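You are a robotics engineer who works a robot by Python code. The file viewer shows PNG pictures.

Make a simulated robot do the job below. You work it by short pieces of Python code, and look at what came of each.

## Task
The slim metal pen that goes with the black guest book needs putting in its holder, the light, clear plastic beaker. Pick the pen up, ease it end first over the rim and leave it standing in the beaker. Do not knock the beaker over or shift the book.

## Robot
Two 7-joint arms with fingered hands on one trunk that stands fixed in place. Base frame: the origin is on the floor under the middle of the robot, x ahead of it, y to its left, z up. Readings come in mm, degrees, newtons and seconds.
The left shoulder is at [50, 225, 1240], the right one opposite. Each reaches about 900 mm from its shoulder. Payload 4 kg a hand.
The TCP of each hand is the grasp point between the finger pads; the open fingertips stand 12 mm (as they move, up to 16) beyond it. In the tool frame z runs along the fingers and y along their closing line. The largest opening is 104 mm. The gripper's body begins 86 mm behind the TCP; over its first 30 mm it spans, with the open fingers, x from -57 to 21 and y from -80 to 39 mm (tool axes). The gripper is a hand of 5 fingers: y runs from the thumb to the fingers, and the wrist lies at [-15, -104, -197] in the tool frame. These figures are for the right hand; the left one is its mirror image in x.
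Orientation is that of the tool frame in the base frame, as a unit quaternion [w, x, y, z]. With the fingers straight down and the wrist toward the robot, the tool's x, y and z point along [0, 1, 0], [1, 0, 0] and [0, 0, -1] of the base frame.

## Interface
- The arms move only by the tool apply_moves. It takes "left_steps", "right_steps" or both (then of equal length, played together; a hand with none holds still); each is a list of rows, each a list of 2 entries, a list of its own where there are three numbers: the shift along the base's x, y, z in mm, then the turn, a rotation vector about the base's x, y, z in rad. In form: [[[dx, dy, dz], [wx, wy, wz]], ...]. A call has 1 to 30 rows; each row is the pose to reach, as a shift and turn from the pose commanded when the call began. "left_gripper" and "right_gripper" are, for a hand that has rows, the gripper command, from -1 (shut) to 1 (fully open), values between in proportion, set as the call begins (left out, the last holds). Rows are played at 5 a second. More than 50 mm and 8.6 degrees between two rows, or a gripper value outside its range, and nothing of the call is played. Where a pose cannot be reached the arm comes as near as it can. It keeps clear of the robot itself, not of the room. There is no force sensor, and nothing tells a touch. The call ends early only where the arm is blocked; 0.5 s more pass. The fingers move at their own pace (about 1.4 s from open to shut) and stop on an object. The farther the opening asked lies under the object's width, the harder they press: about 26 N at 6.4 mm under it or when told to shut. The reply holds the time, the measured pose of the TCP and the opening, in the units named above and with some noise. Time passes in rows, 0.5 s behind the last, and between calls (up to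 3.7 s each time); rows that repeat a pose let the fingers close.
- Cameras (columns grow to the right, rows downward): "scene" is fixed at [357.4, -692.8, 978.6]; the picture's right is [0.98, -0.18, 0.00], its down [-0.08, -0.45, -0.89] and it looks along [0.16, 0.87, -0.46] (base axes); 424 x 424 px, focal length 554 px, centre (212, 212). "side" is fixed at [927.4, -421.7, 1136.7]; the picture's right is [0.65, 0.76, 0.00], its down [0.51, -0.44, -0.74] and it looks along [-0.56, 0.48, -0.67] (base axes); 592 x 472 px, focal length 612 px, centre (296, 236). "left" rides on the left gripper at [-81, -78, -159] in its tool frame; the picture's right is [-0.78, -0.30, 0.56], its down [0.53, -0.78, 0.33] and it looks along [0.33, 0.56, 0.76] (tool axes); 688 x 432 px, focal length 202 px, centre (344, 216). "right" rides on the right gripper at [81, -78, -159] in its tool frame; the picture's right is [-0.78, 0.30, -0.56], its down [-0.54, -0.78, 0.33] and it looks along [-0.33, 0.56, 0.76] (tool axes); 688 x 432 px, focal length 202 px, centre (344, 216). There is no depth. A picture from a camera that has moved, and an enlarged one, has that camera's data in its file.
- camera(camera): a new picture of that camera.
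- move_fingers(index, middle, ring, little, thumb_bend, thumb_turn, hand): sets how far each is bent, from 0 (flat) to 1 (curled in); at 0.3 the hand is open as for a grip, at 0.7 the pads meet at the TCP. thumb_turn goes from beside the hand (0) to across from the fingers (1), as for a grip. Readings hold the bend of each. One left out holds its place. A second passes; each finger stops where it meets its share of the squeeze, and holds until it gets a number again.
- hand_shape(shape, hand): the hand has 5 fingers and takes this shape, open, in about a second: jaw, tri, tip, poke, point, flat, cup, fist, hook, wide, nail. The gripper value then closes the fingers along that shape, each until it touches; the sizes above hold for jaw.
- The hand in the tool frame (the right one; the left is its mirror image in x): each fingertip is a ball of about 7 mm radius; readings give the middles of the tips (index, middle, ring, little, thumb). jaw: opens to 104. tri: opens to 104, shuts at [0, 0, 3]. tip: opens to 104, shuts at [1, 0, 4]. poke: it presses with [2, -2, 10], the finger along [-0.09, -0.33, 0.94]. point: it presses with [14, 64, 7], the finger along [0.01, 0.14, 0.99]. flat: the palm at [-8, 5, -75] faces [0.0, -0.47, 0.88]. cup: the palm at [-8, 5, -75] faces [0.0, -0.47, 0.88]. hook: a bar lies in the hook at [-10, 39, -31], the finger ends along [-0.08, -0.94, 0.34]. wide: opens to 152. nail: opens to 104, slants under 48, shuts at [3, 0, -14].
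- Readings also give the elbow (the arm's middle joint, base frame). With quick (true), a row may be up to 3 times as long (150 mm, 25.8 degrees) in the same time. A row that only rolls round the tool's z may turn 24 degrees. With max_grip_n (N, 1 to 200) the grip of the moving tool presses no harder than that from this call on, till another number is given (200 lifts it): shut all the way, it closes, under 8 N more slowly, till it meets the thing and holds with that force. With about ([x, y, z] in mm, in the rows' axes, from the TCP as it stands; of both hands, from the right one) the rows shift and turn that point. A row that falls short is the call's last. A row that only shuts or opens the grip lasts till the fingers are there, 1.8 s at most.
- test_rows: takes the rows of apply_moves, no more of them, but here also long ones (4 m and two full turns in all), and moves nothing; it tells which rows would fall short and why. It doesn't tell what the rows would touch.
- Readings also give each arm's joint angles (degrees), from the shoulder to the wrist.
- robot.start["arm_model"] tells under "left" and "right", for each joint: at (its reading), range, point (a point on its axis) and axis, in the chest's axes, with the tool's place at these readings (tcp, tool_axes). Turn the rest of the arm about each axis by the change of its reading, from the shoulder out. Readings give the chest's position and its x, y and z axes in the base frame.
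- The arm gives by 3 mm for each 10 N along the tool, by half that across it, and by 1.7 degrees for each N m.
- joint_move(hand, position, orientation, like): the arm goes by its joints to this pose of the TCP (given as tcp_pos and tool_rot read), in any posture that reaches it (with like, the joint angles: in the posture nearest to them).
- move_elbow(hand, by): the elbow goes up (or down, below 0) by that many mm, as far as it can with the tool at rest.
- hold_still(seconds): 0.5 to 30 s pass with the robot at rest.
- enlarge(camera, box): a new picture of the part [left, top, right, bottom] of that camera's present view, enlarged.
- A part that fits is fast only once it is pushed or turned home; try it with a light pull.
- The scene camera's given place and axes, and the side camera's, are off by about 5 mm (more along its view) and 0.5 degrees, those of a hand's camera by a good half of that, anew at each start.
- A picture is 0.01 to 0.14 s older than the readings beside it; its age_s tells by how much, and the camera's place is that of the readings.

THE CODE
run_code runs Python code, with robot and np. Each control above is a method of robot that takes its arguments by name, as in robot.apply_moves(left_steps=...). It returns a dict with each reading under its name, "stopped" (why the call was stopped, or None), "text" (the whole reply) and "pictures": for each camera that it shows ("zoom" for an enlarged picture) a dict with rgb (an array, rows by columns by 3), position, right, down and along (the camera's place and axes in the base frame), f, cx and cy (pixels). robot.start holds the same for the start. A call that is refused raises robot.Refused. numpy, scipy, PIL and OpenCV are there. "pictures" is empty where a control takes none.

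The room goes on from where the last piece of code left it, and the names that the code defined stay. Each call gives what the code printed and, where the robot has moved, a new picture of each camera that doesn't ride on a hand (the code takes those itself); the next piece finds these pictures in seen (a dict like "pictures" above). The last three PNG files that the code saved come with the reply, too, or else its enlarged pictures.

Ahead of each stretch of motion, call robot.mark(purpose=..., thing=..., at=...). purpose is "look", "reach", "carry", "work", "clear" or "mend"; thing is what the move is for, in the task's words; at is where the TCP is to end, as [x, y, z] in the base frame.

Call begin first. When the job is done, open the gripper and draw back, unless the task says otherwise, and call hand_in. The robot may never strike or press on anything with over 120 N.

Request:
begin()

```text
The code runs in /workdir/runs/start0.
time_s: 0.0
left_tcp_pos: [518.1, 244.3, 754.2]
left_tool_rot: [0.0, 0.69, 0.724, 0.0]
left_gripper_width: 103.5
left_shape: jaw
left_bend: [0.3, 0.3, 0.3, 0.3, 0.3, 0.97]
left_fingertips: [[-6.4, 57.9, 2.9], [10.2, 58.9, 4.1], [28.2, 60.5, -0.4], [42.5, 56.9, -19.1], [-1.0, -59.1, 1.9]]
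left_joint angles: [4.9, 20.2, -13.8, 100.7, 8.3, -65.2, 21.3]
left_elbow: [97.2, 344.1, 913.9]
right_tcp_pos: [512.9, -147.4, 784.4]
right_tool_rot: [0.0, 0.69, 0.724, 0.0]
right_gripper_width: 103.2
right_shape: jaw
right_bend: [0.3, 0.3, 0.3, 0.3, 0.3, 0.97]
right_fingertips: [[5.8, 58.0, 3.1], [-11.4, 58.9, 4.0], [-27.8, 58.9, -0.1], [-42.7, 57.2, -19.0], [-0.2, -59.5, 2.0]]
right_joint angles: [7.6, 12.3, -20.5, 105.0, 1.8, -72.7, 21.0]
right_elbow: [115.2, -295.8, 905.1]
chest position: [-0.4, 0.3, 1240.2]
chest axes: [[1.0, 0.0, 0.0], [0.0, 1.0, 0.0], [0.0, 0.0, 1.0]]
at 0 s; pictures: scene, side
```

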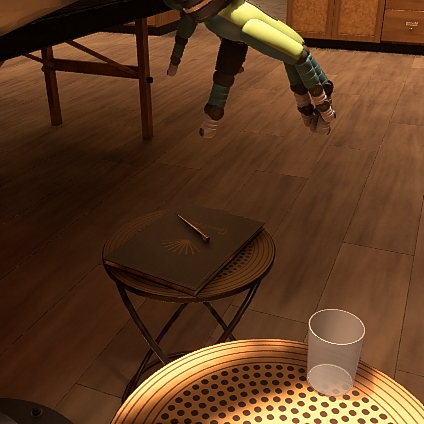

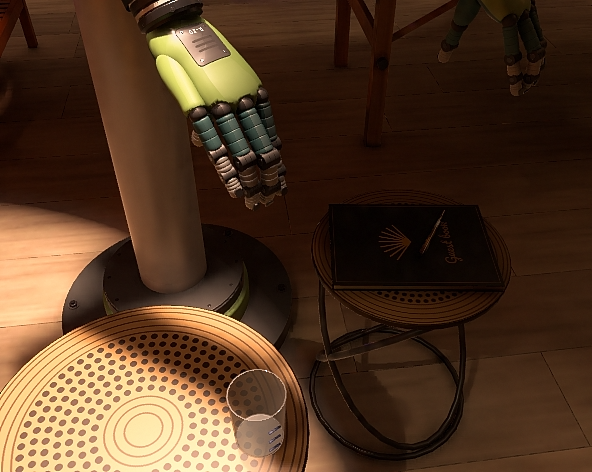

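```python
from PIL import Image
import pprint
print(robot.start.keys())
pprint.pprint(robot.start["arm_model"])
for k,p in robot.start["pictures"].items():
    print(k,{a:b for a,b in p.items() if a!='rgb'})
z1=robot.enlarge(camera="scene",box=[160,190,240,270])["pictures"]["zoom"]
z2=robot.enlarge(camera="side",box=[385,190,480,270])["pictures"]["zoom"]
print({a:b for a,b in z1.items() if a!='rgb'},z1['rgb'].shape)
print({a:b for a,b in z2.items() if a!='rgb'},z2['rgb'].shape)
```

```text
dict_keys(['stopped', 'text', 'time_s', 'left_tcp_pos', 'left_tool_rot', 'left_gripper_width', 'left_shape', 'left_bend', 'left_fingertips', 'left_joint angles', 'left_elbow', 'right_tcp_pos', 'right_tool_rot', 'right_gripper_width', 'right_shape', 'right_bend', 'right_fingertips', 'right_joint angles', 'right_elbow', 'chest position', 'chest axes', 'pictures', 'arm_model'])
{'left': {'at': [4.86, 20.23, -13.76, 100.69, 8.3, -65.2, 21.29],
          'axis': [[0.0, -1.0, 0.0],
                   [0.9964, 0.0, 0.0847],
                   [-0.0795, -0.3458, 0.9349],
                   [-0.2085, -0.9114, -0.3548],
                   [-0.9431, 0.2834, -0.1738],
                   [-0.2437, -0.9449, -0.2185],
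                   [-0.6009, -0.0297, 0.7988]],
          'point': [[50.0, 155.0, 0.0],
                    [50.0, 225.0, 0.0],
                    [58.4, 261.3, -98.2],
                    [97.3, 341.6, -327.2],
                    [202.1, 317.6, -327.2],
                    [413.7, 254.0, -288.2],
                    [446.8, 255.6, -332.2]],
          'range': [[-66.0, 170.0],
                    [-23.0, 147.0],
                    [-147.0, 147.0],
                    [2.0, 144.0],
                    [-164.0, 164.0],
                    [-115.0, 115.0],
                    [-172.0, 172.0]],
          'slides': [False, False, False, False, False, False, False],
          'tcp': [518.7, 244.2, -485.5],
          'tool_axes': [[-0.0494, 0.9988, 0.0],
                        [0.9988, 0.0494, -0.0002],
                        [-0.0002, 0.0, -1.0]]},
 'right': {'at': [7.61, 12.29, -20.51, 104.96, 1.75, -72.67, 20.99],
           'axis': [[0.0, -1.0, 0.0],
                    [-0.9912, 0.0, -0.1324],
                    [0.1293, -0.2129, -0.9685],
                    [0.3209, -0.9151, 0.244],
                    [0.873, 0.3857, 0.2984],
                    [0.332, -0.9183, 0.2157],
                    [0.601, 0.0297, -0.7987]],
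           'point': [[50.0, -155.0, 0.0],
                     [50.0, -225.0, 0.0],
                     [63.6, -247.4, -101.7],
                     [114.0, -292.7, -338.0],
                     [213.6, -254.3, -324.9],
                     [409.5, -167.7, -258.0],
                     [442.5, -166.1, -301.9]],
           'range': [[-66.0, 170.0],
                     [-23.0, 147.0],
                     [-147.0, 147.0],
                     [2.0, 144.0],
                     [-164.0, 164.0],
                     [-115.0, 115.0],
                     [-172.0, 172.0]],
           'slides': [False, False, False, False, False, False, False],
           'tcp': [513.0, -147.6, -455.2],
           'tool_axes': [[-0.0495, 0.9988, -0.0001],
                         [0.9988, 0.0495, -0.0001],
                         [-0.0001, -0.0001, -1.0]]}}
scene {'position': array([ 357.4, -692.8,  978.6]), 'right': array([ 0.9836, -0.1804,  0.    ]), 'down': array([-0.0832, -0.4538, -0.8872]), 'along': array([ 0.16  ,  0.8727, -0.4613]), 'f': 553.9, 'cx': 212.0, 'cy': 212.0, 'age_s': 0.091}
right {'position': array([430.1, -70.2, 944. ]), 'right': array([ 0.336 , -0.7607,  0.5555]), 'down': array([-0.7492, -0.5732, -0.3318]), 'along': array([ 0.5708, -0.3048, -0.7624]), 'f': 201.8, 'cx': 344.0, 'cy': 216.0, 'age_s': 0.098}
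left {'position': array([444.7, 160.7, 914. ]), 'right': array([-0.2583, -0.7896, -0.5567]), 'down': array([-0.8016,  0.4968, -0.3328]), 'along': array([ 0.5392,  0.3603, -0.7612]), 'f': 201.8, 'cx': 344.0, 'cy': 216.0, 'age_s': 0.1}
side {'position': array([ 927.4, -421.7, 1136.7]), 'right': array([0.6497, 0.7602, 0.    ]), 'down': array([ 0.5122, -0.4378, -0.7389]), 'along': array([-0.5617,  0.4801, -0.6738]), 'f': 611.5, 'cx': 296.0, 'cy': 236.0, 'age_s': 0.097}
{'position': array([ 357.4, -692.8,  978.6]), 'right': array([ 0.9836, -0.1804,  0.    ]), 'down': array([-0.0832, -0.4538, -0.8872]), 'along': array([ 0.16  ,  0.8727, -0.4613]), 'f': 2935.6, 'cx': 275.6, 'cy': 116.6, 'age_s': 0.091} (424, 424, 3)
{'position': array([ 927.4, -421.7, 1136.7]), 'right': array([0.6497, 0.7602, 0.    ]), 'down': array([ 0.5122, -0.4378, -0.7389]), 'along': array([-0.5617,  0.4801, -0.6738]), 'f': 3608.0, 'cx': -509.3, 'cy': 271.4, 'age_s': 0.097} (472, 592, 3)
at 0 s; pictures: 002_zoom.png, 003_zoom.png
```

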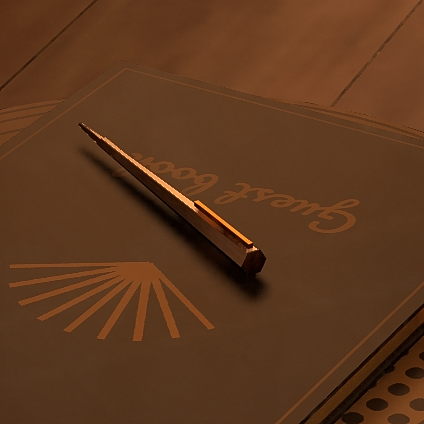

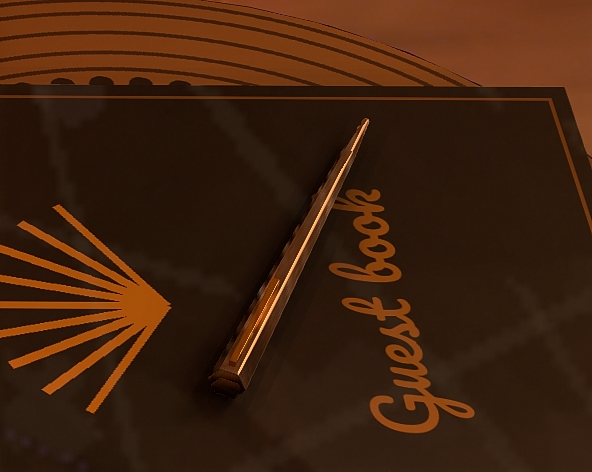

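```python
def ray(p,u,v):
    d=p['along']+p['right']*(u-p['cx'])/p['f']+p['down']*(v-p['cy'])/p['f']
    return np.array(p['position'],float),d/np.linalg.norm(d)
def tri(*obs):
    A=np.zeros((3,3));b=np.zeros(3);R=[]
    for p,u,v in obs:
        o,d=ray(p,u,v);M=np.eye(3)-np.outer(d,d);A+=M;b+=M@o;R.append((o,M))
    x=np.linalg.solve(A,b)
    return x.round(1),[round(float(np.linalg.norm(M@(x-o))),1) for o,M in R]
def proj(p,X):
    d=np.array(X,float)-p['position']
    z=d@p['along']
    return np.array([p['cx']+p['f']*(d@p['right'])/z,p['cy']+p['f']*(d@p['down'])/z])
def onz(p,u,v,z):
    o,d=ray(p,u,v);return (o+d*(z-o[2])/d[2])
print('tip',tri((z1,80,123),(z2,366,119)))
print('end',tri((z1,258,262),(z2,225,386)))
print('fan apex',tri((z1,152,262),(z2,171,305)))
print('border corner',tri((z1,126,69),(z2,551,99)))
b1=robot.enlarge(camera="scene",box=[285,300,385,400])["pictures"]["zoom"]
b2=robot.enlarge(camera="side",box=[195,360,320,460])["pictures"]["zoom"]
L=robot.camera(camera="left")["pictures"]["left"]
Rr=robot.camera(camera="right")["pictures"]["right"]
Image.fromarray(b1['rgb']).save('b1.png');Image.fromarray(b2['rgb']).save('b2.png')
Image.fromarray(np.vstack([L['rgb'],Rr['rgb']])).save('h.png')
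```

```text
tip (array([466.7, 316.6, 446.1]), [3.3, 3.3])
end (array([515.9, 196. , 447.5]), [3.5, 3.5])
fan apex (array([480.2, 215.4, 440.5]), [3.1, 3.1])
border corner (array([492.5, 374.2, 439. ]), [3.3, 3.3])
at 0 s; pictures: b1.png, b2.png, h.png
```

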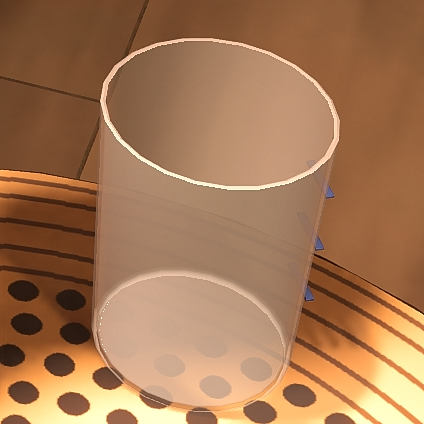

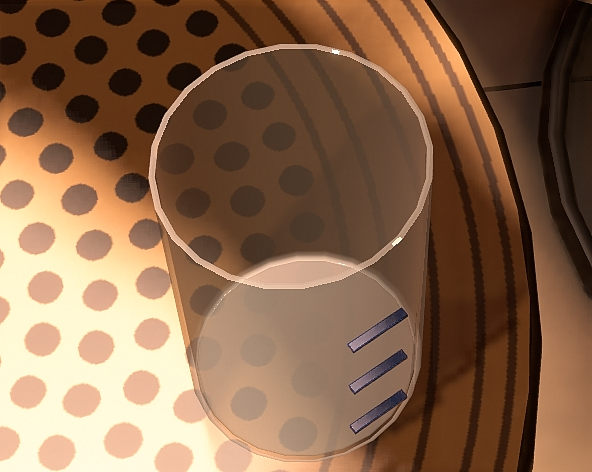

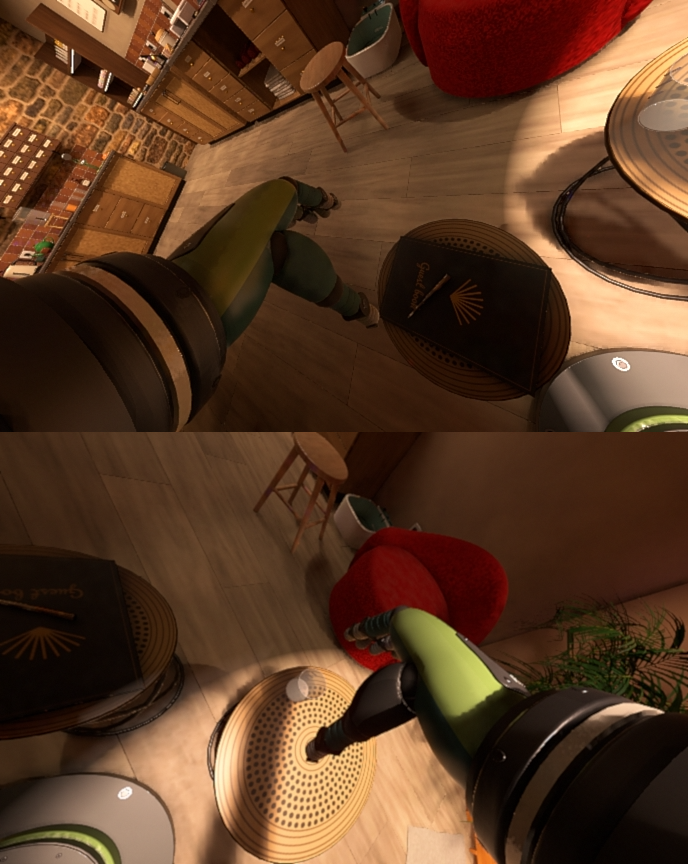

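```python
print('rim c',tri((b1,220,113),(b2,291,166)))
print('bottom c',tri((b1,191,341),(b2,306,358)))
for q in [(b1,101,100),(b1,339,125),(b2,152,168),(b2,430,165)]:
    pass
lz=robot.enlarge(camera="left",box=[390,250,500,335])["pictures"]["zoom"]
print({a:b for a,b in lz.items() if a!='rgb'},lz['rgb'].shape)
def save(p,name,g=0.6,s=1):
    a=(255*(p['rgb']/255.)**g).astype(np.uint8)
    im=Image.fromarray(a)
    if s!=1: im=im.resize((int(im.width*s),int(im.height*s)),Image.LANCZOS)
    im.save(name)
save(lz,'lz.png')
rz=robot.enlarge(camera="right",box=[0,140,130,240])["pictures"]["zoom"]
save(rz,'rz.png')
rz2=robot.enlarge(camera="right",box=[260,220,350,285])["pictures"]["zoom"]
save(rz2,'rz2.png',1)
```

```text
rim c (array([ 603.1, -201.8,  545.2]), [3.9, 3.9])
bottom c (array([ 603.6, -201.9,  458.2]), [4.0, 4.0])
{'position': array([444.7, 160.7, 914. ]), 'right': array([-0.2583, -0.7896, -0.5567]), 'down': array([-0.8016,  0.4968, -0.3328]), 'along': array([ 0.5392,  0.3603, -0.7612]), 'f': 1025.5, 'cx': -169.3, 'cy': -172.8, 'age_s': 0.1} (432, 688, 3)
at 0 s; pictures: lz.png, rz.png, rz2.png
```

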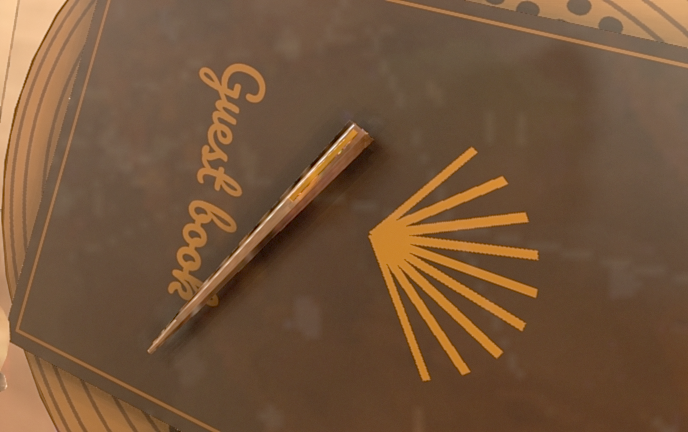

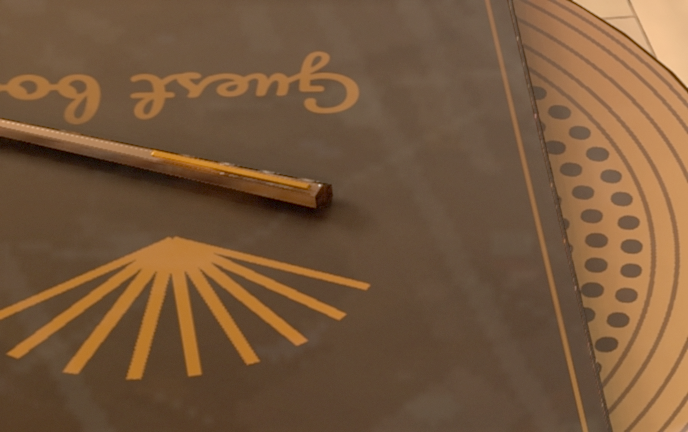

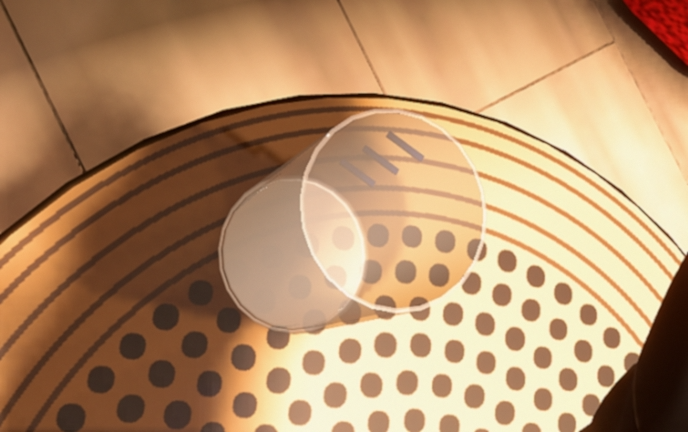

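```python
print('tip',tri((z1,80,123),(z2,366,119),(lz,150,352)))
print('end',tri((z1,258,262),(z2,225,386),(lz,363,131),(rz,325,195)))
print('end hands',tri((lz,363,131),(rz,325,195)))
print('fan apex',tri((z1,152,262),(z2,171,305),(lz,369,234),(rz,173,237)))
print('fan apex hands',tri((lz,369,234),(rz,173,237)))
print('border corner',tri((z1,126,69),(z2,551,99),(lz,18,331)))
print('rim',tri((b1,220,113),(b2,291,166),(rz2,393,211)))
print('bot',tri((b1,191,341),(b2,306,358),(rz2,293,254)))
for p,pts in [(b1,[(101,100),(339,125),(200,39),(245,188)]),(b2,[(152,168),(430,165),(292,46),(290,287)]),(rz2,[(302,211),(485,211),(390,111),(398,311)])]:
    print([onz(p,u,v,545).round(1) for u,v in pts])
for p,pts in [(b1,[(92,335),(291,350)]),(b2,[(194,360),(418,358)])]:
    print([onz(p,u,v,458).round(1) for u,v in pts])
# pen width
for p,pts in [(lz,[(353,123),(374,139),(287,193),(303,207),(195,296),(203,305)]),(z2,[(209,375),(245,389),(270,275),(296,287)])]:
    print([onz(p,u,v,446).round(1) for u,v in pts])
```

```text
tip (array([466.1, 317.1, 445.7]), [3.2, 3.5, 0.9])
end (array([513.8, 201.1, 444.4]), [3.4, 4.9, 0.7, 3.1])
end hands (array([511.5, 200. , 451.3]), [0.7, 0.7])
fan apex (array([478.6, 218.6, 438.7]), [2.7, 4.1, 0.8, 3.1])
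fan apex hands (array([477.2, 217.3, 444.9]), [1.4, 1.4])
border corner (array([491.7, 374.3, 438.7]), [3.3, 3.5, 1.5])
rim (array([ 602.3, -199.2,  542. ]), [4.0, 4.7, 2.2])
bot (array([ 602.9, -199. ,  454.5]), [3.9, 5.0, 2.2])
[array([ 570.9, -184.9,  545. ]), array([ 633.8, -207.7,  545. ]), array([ 609.5, -163. ,  545. ]), array([ 597.2, -228. ,  545. ])]
[array([ 585.1, -230.5,  545. ]), array([ 627.2, -180. ,  545. ]), array([ 579.3, -184.1,  545. ]), array([ 631.2, -224.9,  545. ])]
[array([ 583. , -169.5,  545. ]), array([ 617.4, -225.8,  545. ]), array([ 628.8, -179.6,  545. ]), array([ 571.9, -212.8,  545. ])]
[array([ 573.9, -189.2,  458. ]), array([ 630.9, -206. ,  458. ])]
[array([ 588.1, -227.5,  458. ]), array([ 625. , -183.4,  458. ])]
[array([517.1, 202.3, 446. ]), array([508.8, 198.3, 446. ]), array([502.1, 238. , 446. ]), array([495.3, 234.8, 446. ]), array([478.8, 290. , 446. ]), array([474.8, 288.4, 446. ])]
[array([512.3, 193.3, 446. ]), array([522.4, 196.6, 446. ]), array([496.5, 237.6, 446. ]), array([504.5, 239.3, 446. ])]
at 0 s; pictures: none, as the robot has not moved
```

```python
from scipy.spatial.transform import Rotation as Rot
def q2R(q): return Rot.from_quat([q[1],q[2],q[3],q[0]])
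def R2q(R): 
    q=R.as_quat(); return [q[3],q[0],q[1],q[2]]
S=robot.start
pL=np.array(S['left_tcp_pos']);RL=q2R(S['left_tool_rot'])
pR=np.array(S['right_tcp_pos']);RR=q2R(S['right_tool_rot'])
r=robot.test_rows(left_steps=[[[ -28,14,-308],[0,0,0]]])
print(r['text'])
r=robot.test_rows(left_steps=[[[ -28,14,-308],[0,0,0.35]]])
print(r['text'])
r=robot.test_rows(left_steps=[[[ 84,-443,-120],[0,0,0]]])
print(r['text'])
print(r.keys())
```

```text
left hand would fall short: row 1 (row 1: the arm is stretched; short by 7.0 mm and 0.0 degrees; no clear posture reaches the last pose from here)
left fingertips at the last pose, as now bent (base frame): [[549.0, 255.0, 443.0], [549.0, 272.0, 442.0], [549.0, 289.0, 446.0], [546.0, 304.0, 465.0], [432.0, 255.0, 445.0]]
left hand would fall short: row 1 (row 1: the arm is stretched; short by 8.0 mm and 1.0 degrees; no clear posture reaches the last pose from here)
left fingertips at the last pose, as now bent (base frame): [[547.0, 275.0, 443.0], [541.0, 291.0, 442.0], [535.0, 307.0, 446.0], [527.0, 320.0, 465.0], [436.0, 235.0, 445.0]]
left hand would fall short: row 1 (row 1: the arm would meet the robot's body; short by 110.0 mm and 0.0 degrees; no clear posture reaches the last pose from here)
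left fingertips at the last pose, as now bent (base frame): [[661.0, -202.0, 631.0], [661.0, -185.0, 630.0], [661.0, -168.0, 634.0], [658.0, -153.0, 653.0], [544.0, -202.0, 633.0]]
dict_keys(['stopped', 'text', 'left hand would fall short', 'left fingertips at the last pose, as now bent (base frame)', 'pictures'])
at 0 s; pictures: scene, side
```

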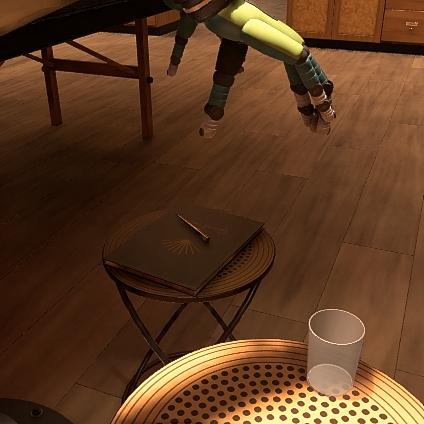

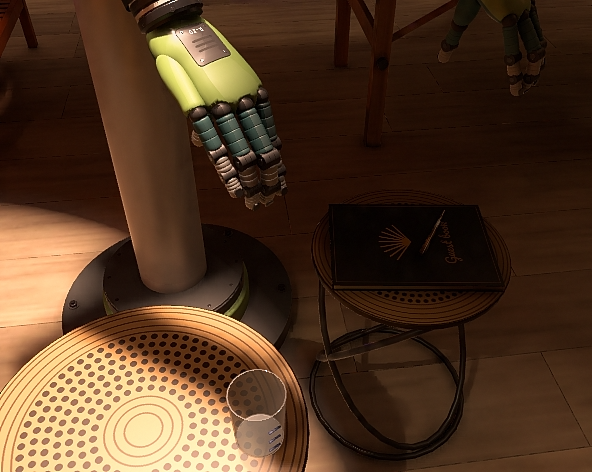

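```python
P={}
def zoom(cam,box,name=None,g=0.6,s=1):
    z=robot.enlarge(camera=cam,box=box)["pictures"]["zoom"]
    z['cam']=cam
    if name: P[name]=z; save(z,name+'.png',g,s)
    return z
zoom('scene',[100,160,280,340],'sc_book',0.55,2)
zoom('side',[305,170,520,340],'si_book',0.55,1.6)
zoom('left',[370,220,580,405],'le_book',0.55,1.6)
for k in ['sc_book','si_book','le_book']: print(P[k]['rgb'].shape,P[k]['f'])
```

```text
(424, 424, 3) 1304.7
(472, 592, 3) 1683.8
(432, 688, 3) 471.2
at 0 s; pictures: sc_book.png, si_book.png, le_book.png
```

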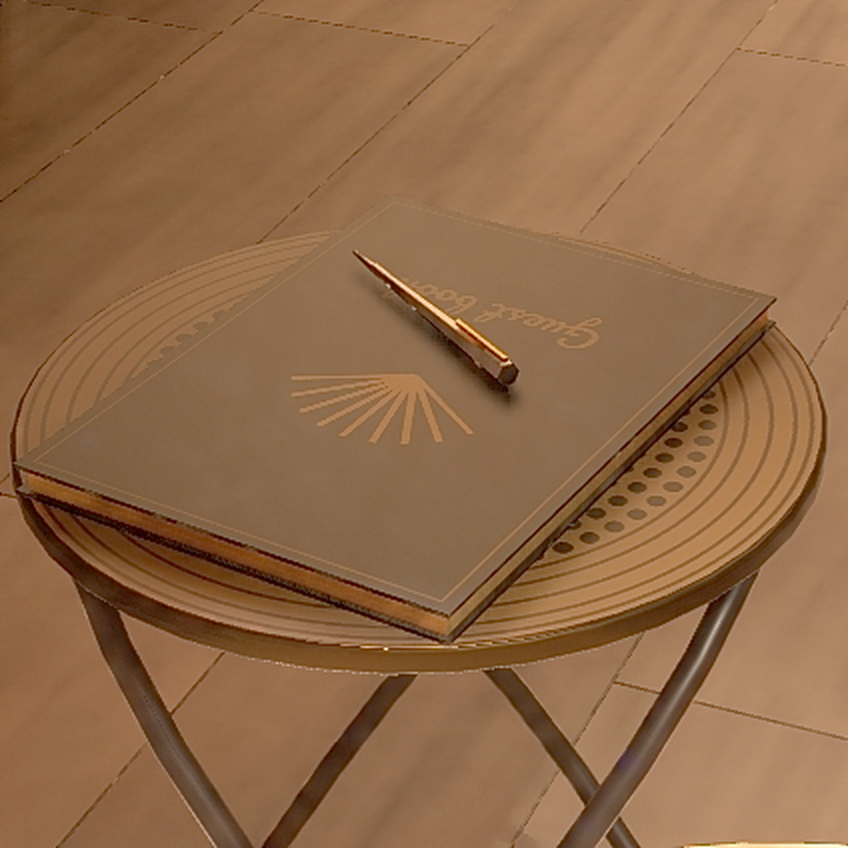

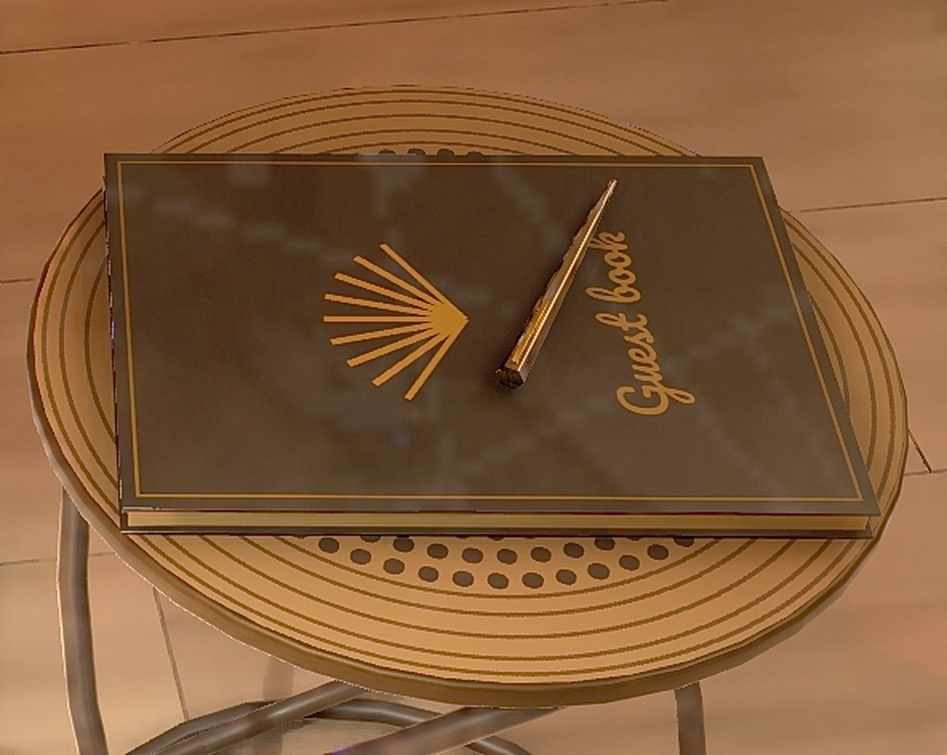

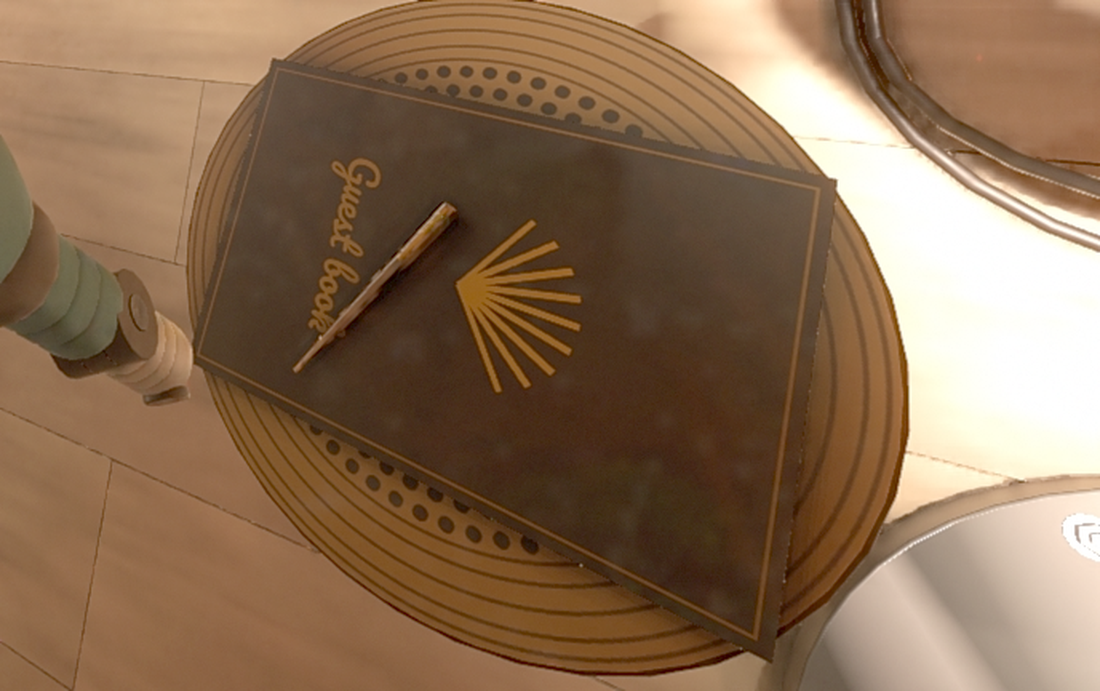

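```python
import cv2
def ortho(p,z,x0,x1,y0,y1,res):
    xs=np.arange(x1,x0,-res);ys=np.arange(y1,y0,-res)
    X,Y=np.meshgrid(xs,ys,indexing='ij')
    D=np.stack([X,Y,np.full_like(X,z,dtype=float)],-1)-p['position']
    zz=D@p['along']
    u=p['cx']+p['f']*(D@p['right'])/zz;v=p['cy']+p['f']*(D@p['down'])/zz
    u[zz<=0]=-9
    return cv2.remap(p['rgb'],(u-0.5).astype(np.float32),(v-0.5).astype(np.float32),cv2.INTER_LINEAR)
zoom('right',[0,100,190,310],'ri_book',0.55,1.6)
zoom('left',[540,40,688,200],'le_beak',0.8,1.6)
zoom('right',[210,225,385,432],'ri_tab',0.8,1.6)
```

```text
at 0 s; pictures: ri_book.png, le_beak.png, ri_tab.png
```

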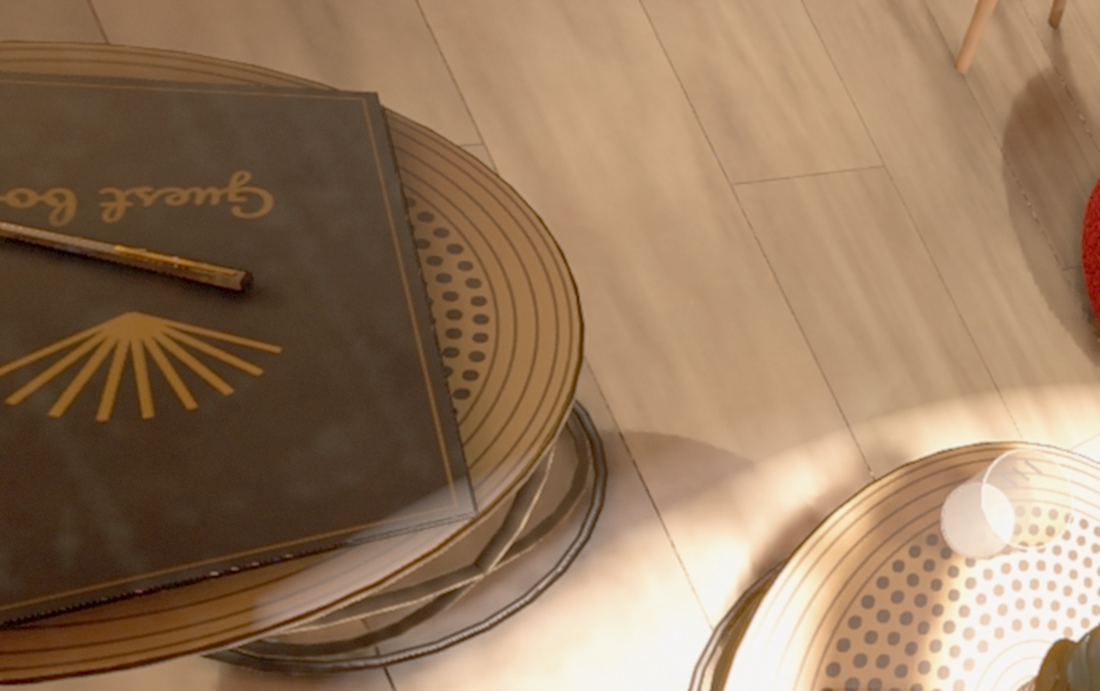

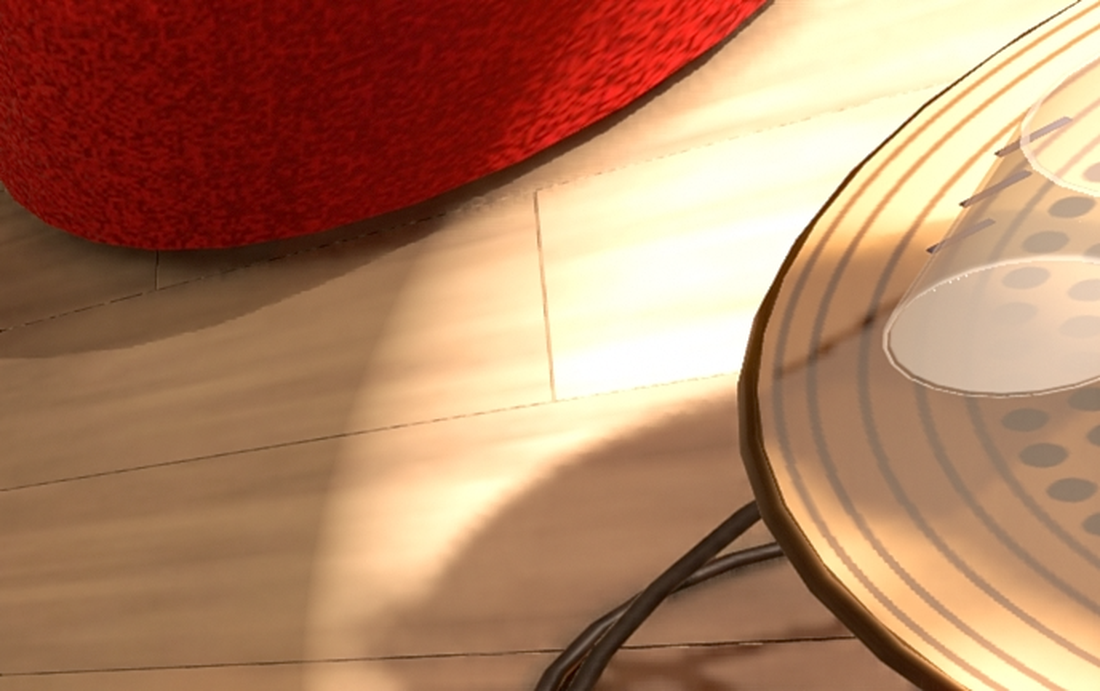

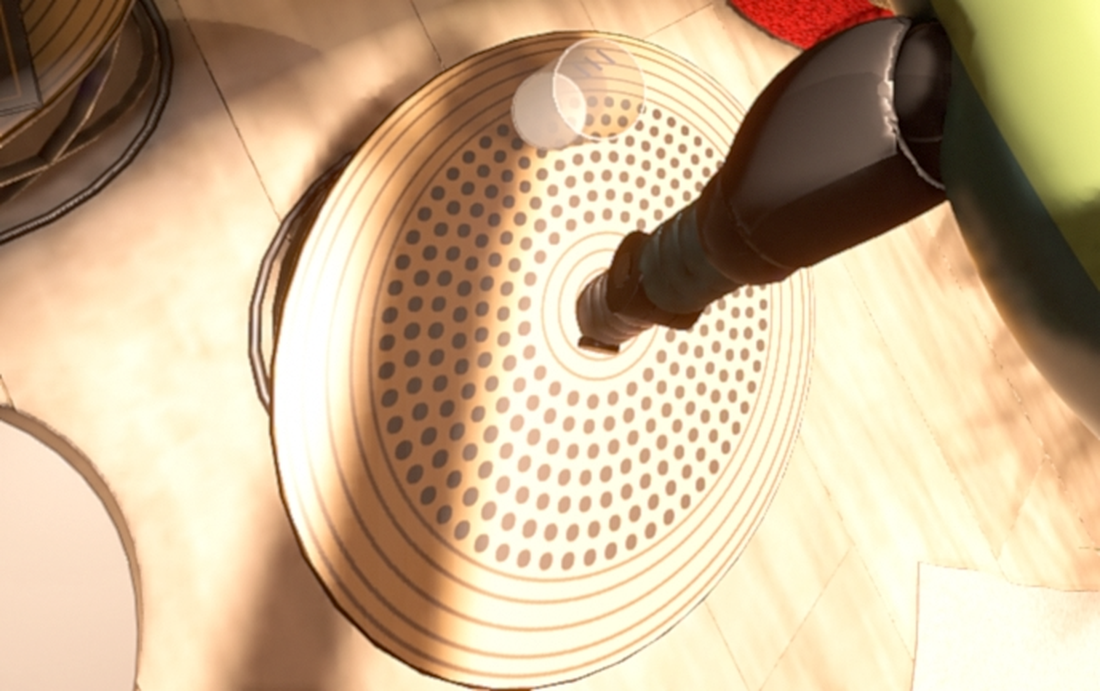

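```python
for n,s,pts in [('sc_book',2,[(467,45),(737,48),(613,683),(219,32),(253,11)]),('si_book',1.6,[(931,471)]),('le_book',1.6,[(203,82),(177,261),(111,460),(73,689)]),('ri_book',1.6,[(483,144),(734,184),(883,166)]),('le_beak',1.6,[(536,192),(554,401),(158,289)])]:
    print(n,[onz(P[n],u/s,v/s,0).round(0)[:2].tolist() for u,v in pts])
print(onz(rz2,613,42,0))
zoom('scene',[260,150,424,314],'sc_fl',0.6,2)
zoom('side',[420,250,592,390],'si_fl',0.5,1.6)
zoom('left',[390,60,590,220],'le_fl',0.7,1.6)
```

```text
sc_book [[715.0, 1576.0], [966.0, 1522.0], [643.0, 575.0], [484.0, 1650.0], [521.0, 1697.0]]
si_book [[465.0, 719.0]]
le_book [[834.0, 438.0], [639.0, 558.0], [460.0, 724.0], [264.0, 847.0]]
ri_book [[836.0, 442.0], [991.0, 235.0], [1183.0, 112.0]]
le_beak [[1081.0, -483.0], [886.0, -359.0], [1244.0, -234.0]]
[ 1.08141483e+03 -4.83786712e+02  1.13686838e-13]
at 0 s; pictures: sc_fl.png, si_fl.png, le_fl.png
```

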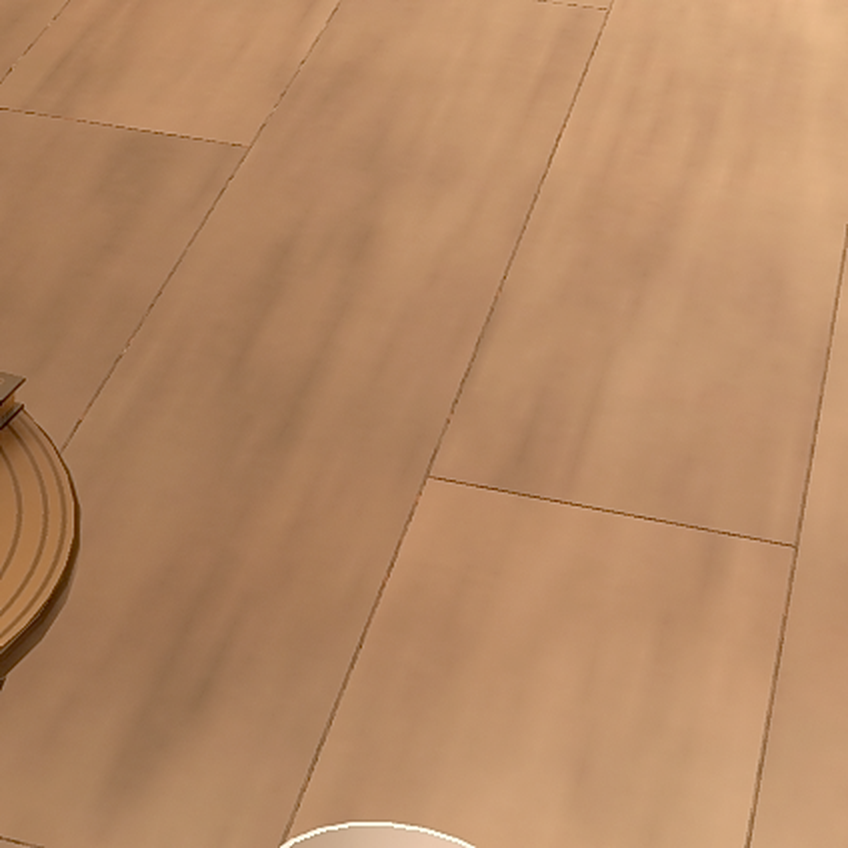

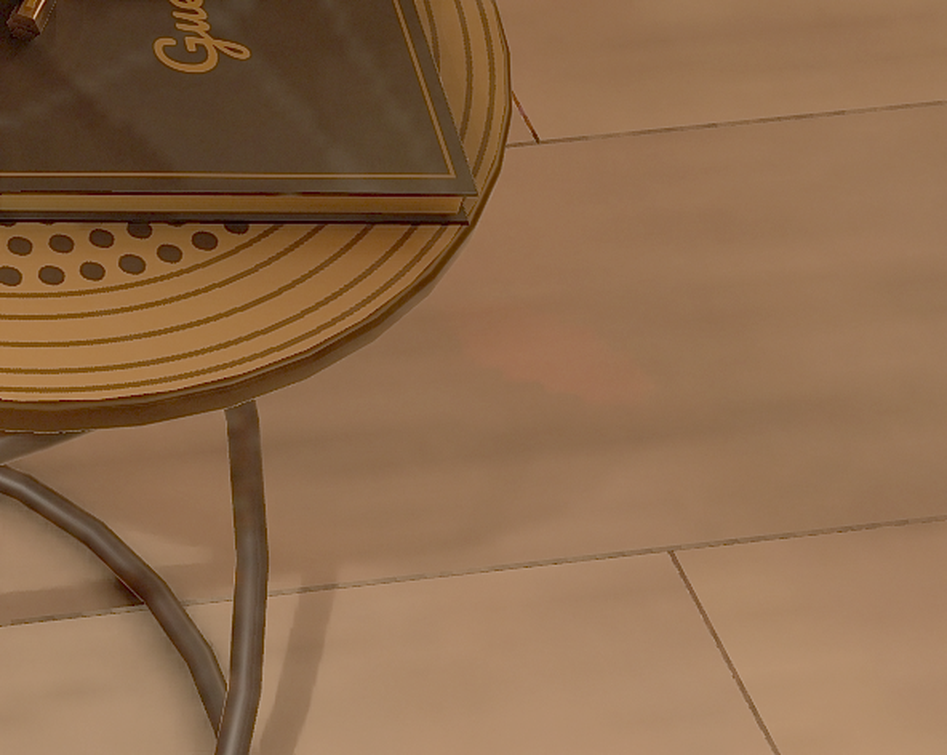

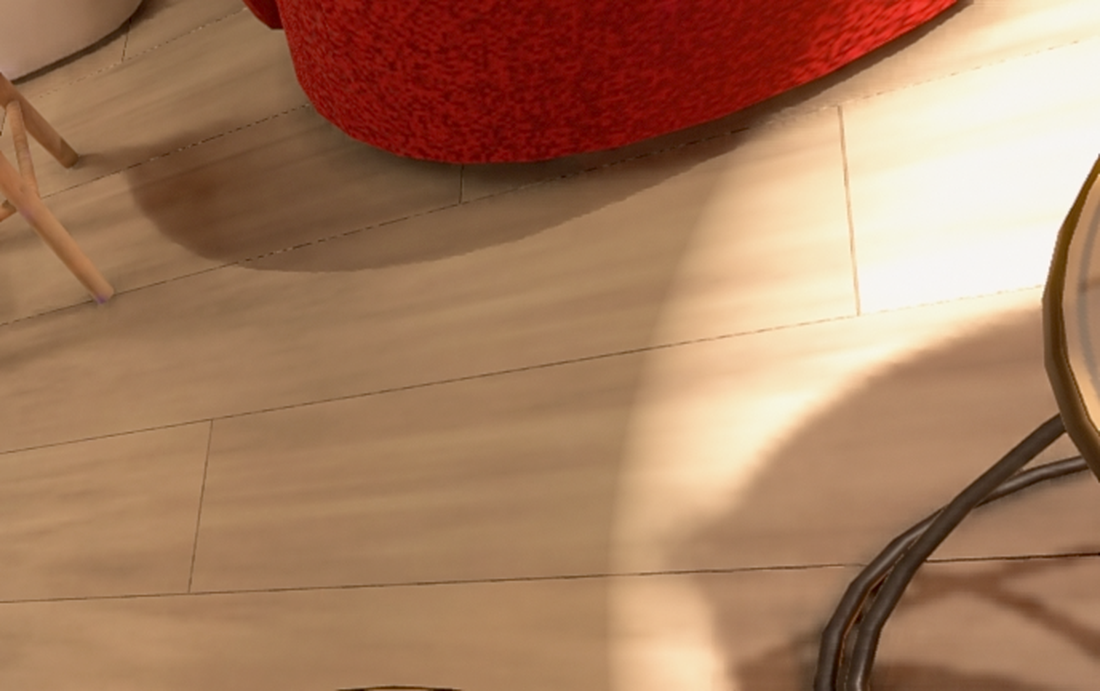

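```python
from scipy.optimize import least_squares
for n,s,pts in [('sc_fl',2,[(429,477),(796,547),(248,147)]),('si_fl',1.6,[(539,143),(670,550)]),('le_fl',1.6,[(212,420),(189,593)])]:
    print(n,[onz(P[n],u/s,v/s,0).round(0)[:2].tolist() for u,v in pts])
for p,c in [(z1,'scene'),(z2,'side'),(b1,'scene'),(b2,'side'),(lz,'left'),(rz,'right'),(rz2,'right')]: p['cam']=c
P.update(z1=z1,z2=z2,b1=b1,b2=b2,lz=lz,rz=rz,rz2=rz2)
SC=dict(sc_book=2,sc_fl=2,si_book=1.6,le_book=1.6,ri_book=1.6,le_beak=1.6,si_fl=1.6,le_fl=1.6)
OBS={
 'B_apex':[('z1',152,262),('z2',171,305),('lz',369,234),('rz',173,237)],
 'B_r1':[('z1',213,328),('z2',91,411),('lz',475,150),('rz',369,286)],
 'B_r2':[('z1',175,338),('z2',48,391),('lz',505,181),('rz',345,316)],
 'B_r3':[('z1',139,341),('z2',13,364),('lz',527,217),('rz',304,342)],
 'B_r4':[('z1',102,339),('lz',538,255),('rz',254,363)],
 'B_r5':[('z1',68,331),('lz',536,293),('rz',195,375)],
 'B_r6':[('z1',40,319),('lz',524,328),('rz',133,379)],
 'B_r7':[('z1',20,303),('lz',501,356),('rz',71,373)],
 'B_r8':[('z1',10,285),('z2',20,224),('lz',466,373),('rz',12,356)],
 'B_r9':[('z1',10,266),('z2',56,207),('lz',426,380)],
 'B_c1':[('z1',126,69),('z2',551,99),('lz',18,331)],
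 'B_c2':[('sc_book',758,298),('si_book',862,499),('le_book',279,69),('ri_book',365,98)],
 'B_c3':[('sc_book',443,601),('si_book',136,495),('le_book',820,188),('ri_book',457,509)],
 'B_c4':[('sc_book',38,463),('si_book',119,162),('le_book',758,639)],
 'F_1':[('le_book',203,82),('ri_book',483,144)],
 'F_2':[('sc_book',613,683),('le_book',177,261),('si_fl',670,550)],
 'F_3':[('si_fl',539,143),('le_book',111,460)],
 'F_4':[('le_beak',536,192),('rz2',613,42)],
 'F_5':[('ri_book',734,184),('le_fl',189,593)],
 'F_6':[('ri_book',883,166),('le_fl',212,420)],
 'X_rim':[('b1',220,113),('b2',291,166),('rz2',393,211)],
 'X_bot':[('b1',191,341),('b2',306,358),('rz2',293,254)],
 'X_tip':[('z1',80,123),('z2',366,119),('lz',150,352)],
 'X_end':[('z1',258,262),('z2',225,386),('lz',363,131),('rz',325,195)],
}
CAMS=['scene','side','left','right']
def corr(p,c):
    # c: 6-vector in camera axes (shift, rotation)
    M=np.stack([p['right'],p['down'],p['along']],1)
    U,_,Vt=np.linalg.svd(M);M=U@Vt
    M2=M@Rot.from_rotvec(c[3:]).as_matrix()
    q=dict(p);q['position']=p['position']+M@c[:3];q['right'],q['down'],q['along']=M2.T
    return q
def bundle(OBS,extra=None,verbose=True):
    names=list(OBS)
    X0=[tri(*[(P[n],u/SC.get(n,1),v/SC.get(n,1)) for n,u,v in OBS[k]])[0] for k in names]
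    x0=np.concatenate([np.zeros(24),[440],np.ravel(X0)])
    def res(x):
        C={c:x[6*i:6*i+6] for i,c in enumerate(CAMS)};h=x[24];X=x[25:].reshape(-1,3);r=[]
        for c in CAMS:
            s=1 if c in('scene','side') else 0.55
            r+=list(C[c][:3]/(np.array([3,3,5])*s))+list(C[c][3:]/(np.radians(0.35)*s))
        Q={}
        for k,Xk in zip(names,X):
            for n,u,v in OBS[k]:
                if n not in Q: Q[n]=corr(P[n],C[P[n]['cam']])
                s=SC.get(n,1)
                r+=list((proj(Q[n],Xk)*s-[u+.5,v+.5])/(1.3 if k[0]!='X' else 3))
            if k[0]=='B': r.append((Xk[2]-h)/0.1)
            if k[0]=='F': r.append(Xk[2]/0.5)
        if extra: r+=extra(C,h,dict(zip(names,X)))
        return np.array(r)
    s=least_squares(res,x0,x_scale='jac',loss='soft_l1',f_scale=2)
    cov=np.linalg.inv(s.jac.T@s.jac);sd=np.sqrt(np.diag(cov))
    C={c:s.x[6*i:6*i+6] for i,c in enumerate(CAMS)};X=dict(zip(names,s.x[25:].reshape(-1,3)))
    if verbose:
        print('cost',s.cost,len(s.fun),'h',s.x[24],sd[24],'maxres',np.abs(s.fun).max())
        for c in CAMS: print(c,C[c][:3].round(1),np.degrees(C[c][3:]).round(2))
        for i,k in enumerate(names):
            if k[0]=='X' or k[:3]=='B_c' or k=='B_apex': print(k,X[k].round(1),sd[25+3*i:28+3*i].round(1))
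    return C,s.x[24],X
C,h,X=bundle(OBS)
```

```text
sc_fl [[1102.0, 853.0], [1300.0, 727.0], [1163.0, 1394.0]]
si_fl [[465.0, 719.0], [642.0, 558.0]]
le_fl [[1182.0, 108.0], [985.0, 232.0]]
cost 25.056270138702683 194 h 435.2680857985009 1.3185460892638035 maxres 1.9219356433882677
scene [ 0.5  2.5 -7.8] [-0.15 -0.04  0.33]
side [ 2.3 -0.1  1.9] [ 0.07 -0.1  -0.22]
left [-0.5  1.  -2.3] [ 0.16 -0.02  0.15]
right [ 0.1 -0.1  3.8] [-0.11  0.02 -0.05]
B_apex [478.1 218.9 435.3] [1.8 1.7 1.3]
B_c1 [490.5 376.7 435.3] [2.  2.  1.3]
B_c2 [632.2 254.8 435.3] [1.9 1.8 1.3]
B_c3 [463.8  58.8 435.3] [1.7 1.5 1.3]
B_c4 [322.6 180.4 435.3] [1.9 1.7 1.3]
X_rim [ 602.8 -200.1  538.5] [1.6 1.6 1.7]
X_bot [ 603.  -200.   450.2] [1.7 1.7 1.8]
X_tip [464.7 319.3 442. ] [2.  2.2 1.8]
X_end [513.4 201.  441.1] [1.8 1.8 1.7]
at 0 s; pictures: none, as the robot has not moved
```

```python
from scipy.spatial.transform import Slerp
cmd={'left':[np.array([518.4,244.3,754.4]),RL],'right':[np.array([512.9,-147.5,784.6]),RR]}
def frame(x=None,y=None,z=None):
    n=lambda a:np.array(a,float)/np.linalg.norm(a)
    if x is None: z=n(z);x=n(np.cross(y,z));y=np.cross(z,x)
    elif y is None: x=n(x);y=n(np.cross(z,x));z=np.cross(x,y)
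    else: x=n(x);z=n(np.cross(x,y));y=np.cross(z,x)
    return Rot.from_matrix(np.stack([x,y,z],1))
def rows(hand,poses):
    p0,R0=cmd[hand]
    return [[list(map(float,np.array(p)-p0)),list(map(float,(R*R0.inv()).as_rotvec()))] for p,R in poses]
def test(hand,poses):
    t=robot.test_rows(**{hand+'_steps':rows(hand,poses)})['text']
    return t.split('\n')[0]
E=X['X_end'];T=X['X_tip'];u=(T-E);u[2]=0;u/=np.linalg.norm(u)
Rg=frame(x=u,z=[0,0,-1]);yL=Rg.as_matrix()[:,1]
G=E+66*u
print(u,yL,G)
for z in (452,447):
    for t in (0,5,10,15,20,25):
        p=G-t*yL;p[2]=z
        print(z,t,p.round(1),round(np.linalg.norm(p-[50,225,1240]),1),test('left',[(p+[0,0,60],Rg),(p,Rg)]))
# hand-over
for phi in (35,45,55):
    d=np.array([0,np.cos(np.radians(phi)),-np.sin(np.radians(phi))])
    RhL=frame(x=d,y=[1,0,0]);RhR=frame(y=[1,0,0],z=d)
    H=np.array([500,20,660.])
    print(phi,test('left',[(G+[-15,0,80],Rg),(H,RhL)]))
    Rb=frame(y=[1,0,0],z=[0,0,-1]);Rb2=frame(y=[1,0,0],z=[np.sin(.42),0,-np.cos(.42)])
    print(phi,test('right',[(H-110*d,RhR),(H-55*d,RhR),([603,-200,690],Rb),([603,-200,600],Rb),([581,-200,558],Rb2)]))
```

```text
[-0.38063183  0.92472667  0.        ] [0.92472667 0.38063183 0.        ] [488.24125119 262.0678635  441.06294864]
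452 0 [488.2 262.1 452. ] 902.4 every row is in reach
452 5 [483.6 260.2 452. ] 900.1 every row is in reach
452 10 [479.  258.3 452. ] 897.8 every row is in reach
452 15 [474.4 256.4 452. ] 895.6 every row is in reach
452 20 [469.7 254.5 452. ] 893.3 every row is in reach
452 25 [465.1 252.6 452. ] 891.1 every row is in reach
447 0 [488.2 262.1 447. ] 906.8 left hand would fall short: row 2 (row 2: the arm is stretched; short by 6.0 mm and 0.0 degrees; no clear posture reaches the last pose from here)
447 5 [483.6 260.2 447. ] 904.5 every row is in reach
447 10 [479.  258.3 447. ] 902.2 every row is in reach
447 15 [474.4 256.4 447. ] 900.0 every row is in reach
447 20 [469.7 254.5 447. ] 897.7 every row is in reach
447 25 [465.1 252.6 447. ] 895.5 every row is in reach
35 every row is in reach
35 every row is in reach
45 every row is in reach
45 every row is in reach
55 every row is in reach
55 every row is in reach
at 0 s; pictures: scene, side
```

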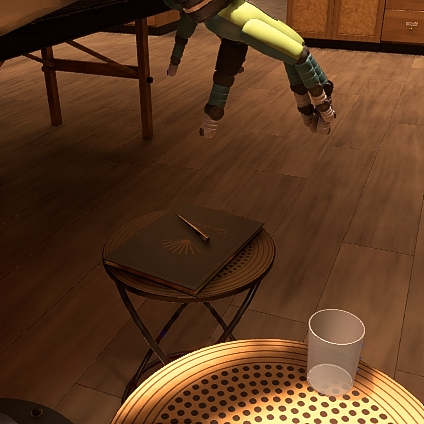

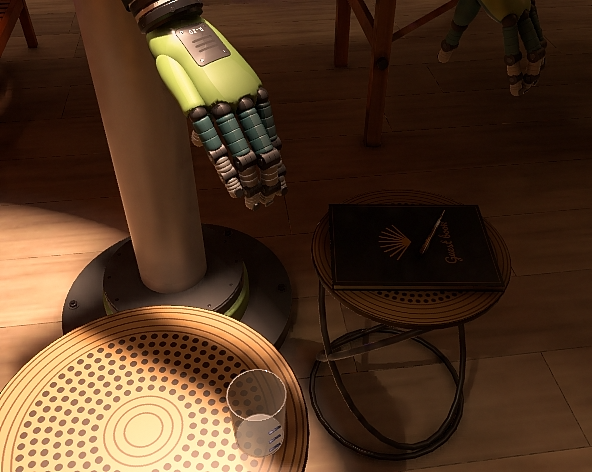

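```python
def ease(n):
    t=np.arange(1,n+1)/n
    return 0.5*(1-np.cos(np.pi*t))*0.6+0.4*t
def line(hand,p1,R1,n):
    p0,R0=cmd[hand];rv=(R1*R0.inv()).as_rotvec()
    return [(p0+(np.array(p1)-p0)*s,Rot.from_rotvec(rv*s)*R0) for s in ease(n)]
last={}
def show(r,hands=('left','right')):
    print('t',r['time_s'],'stopped',r['stopped'])
    for hd in hands:
        if hd+'_tcp_pos' not in r: continue
        e=np.degrees((q2R(r[hd+'_tool_rot'])*cmd[hd][1].inv()).as_rotvec())
        print(hd,r[hd+'_tcp_pos'],'cmd',cmd[hd][0].round(1),'rot err',e.round(1),'w',r[hd+'_gripper_width'],r[hd+'_shape'],'bend',r[hd+'_bend'])
        print('  tips',r[hd+'_fingertips']);print('  joints',r[hd+'_joint angles'],'elbow',r[hd+'_elbow'])
def go(left=None,right=None,**kw):
    global last
    a={}
    if left: a['left_steps']=rows('left',left)
    if right: a['right_steps']=rows('right',right)
    r=robot.apply_moves(**a,**kw)
    if left: cmd['left']=[np.array(left[-1][0],float),left[-1][1]]
    if right: cmd['right']=[np.array(right[-1][0],float),right[-1][1]]
    last=r
    show(r,[k for k,v in (('left',left),('right',right)) if v])
    ex=[l for l in r['text'].split('\n') if 'short' in l or 'block' in l or 'stop' in l]
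    if ex: print(ex)
    return r
gv=lambda w:w/52.-1
pg=G-15*yL;pg[2]=448
robot.mark(purpose="reach",thing="pen",at=pg.round(0).tolist())
r=robot.hand_shape(shape="tri",hand="left");show(r,['left'])
pre=pg.copy();pre[2]=490
r=go(left=line('left',pre,Rg,10),left_gripper=gv(56))
print(r['text']);print(r['pictures'].keys())
```

```text
t 0.9 stopped None
left [518.1, 244.3, 754.2] cmd [518.4 244.3 754.4] rot err [0. 0. 0.] w 101.9 tri bend [0.31, 0.3, 0.92, 0.92, 0.3, 0.97]
  tips [[-7.8, 58.4, 3.8], [9.0, 59.7, 4.0], [25.0, -7.4, -49.1], [36.0, -9.2, -55.0], [-1.0, -59.1, 1.9]]
  joints [4.8, 20.2, -13.8, 100.7, 8.3, -65.2, 21.3] elbow [97.2, 344.1, 913.9]
t 3.4 stopped None
left [476.3, 256.5, 489.5] cmd [474.4 256.4 490. ] rot err [-0.1 -0.1  0.1] w 55.1 tri bend [0.49, 0.48, 0.95, 0.96, 0.49, 1.0]
  tips [[-8.0, 34.5, 4.2], [7.9, 35.1, 3.7], [25.3, -7.4, -55.1], [35.2, -8.2, -62.1], [0.4, -36.4, 3.8]]
  joints [8.5, 6.7, -14.8, 46.6, -31.2, -26.5, 63.4] elbow [120.9, 260.9, 897.1]
time_s: 3.4
left_tcp_pos: [476.3, 256.5, 489.5]
left_tool_rot: [0.001, 0.556, 0.831, 0.0]
left_gripper_width: 55.1
left_shape: tri
left_bend: [0.49, 0.48, 0.95, 0.96, 0.49, 1.0]
left_fingertips: [[-8.0, 34.5, 4.2], [7.9, 35.1, 3.7], [25.3, -7.4, -55.1], [35.2, -8.2, -62.1], [0.4, -36.4, 3.8]]
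left_joint angles: [8.5, 6.7, -14.8, 46.6, -31.2, -26.5, 63.4]
left_elbow: [120.9, 260.9, 897.1]
right_tcp_pos: [513.0, -147.4, 784.4]
right_tool_rot: [0.0, 0.69, 0.724, 0.0]
right_gripper_width: 103.2
right_shape: jaw
right_bend: [0.3, 0.3, 0.3, 0.3, 0.3, 0.97]
right_fingertips: [[5.8, 58.0, 3.1], [-11.4, 58.9, 4.0], [-27.8, 58.9, -0.1], [-42.7, 57.2, -19.0], [-0.2, -59.5, 2.0]]
right_joint angles: [7.6, 12.3, -20.5, 105.0, 1.7, -72.7, 21.0]
right_elbow: [115.2, -295.8, 905.1]
left joints allow a turn about the tool's z of: [40.0, -50.0]
chest position: [-0.4, 0.3, 1240.2]
chest axes: [[1.0, 0.0, 0.0], [0.0, 1.0, 0.0], [0.0, 0.0, 1.0]]
dict_keys([])
at 3 s; pictures: scene, side
```

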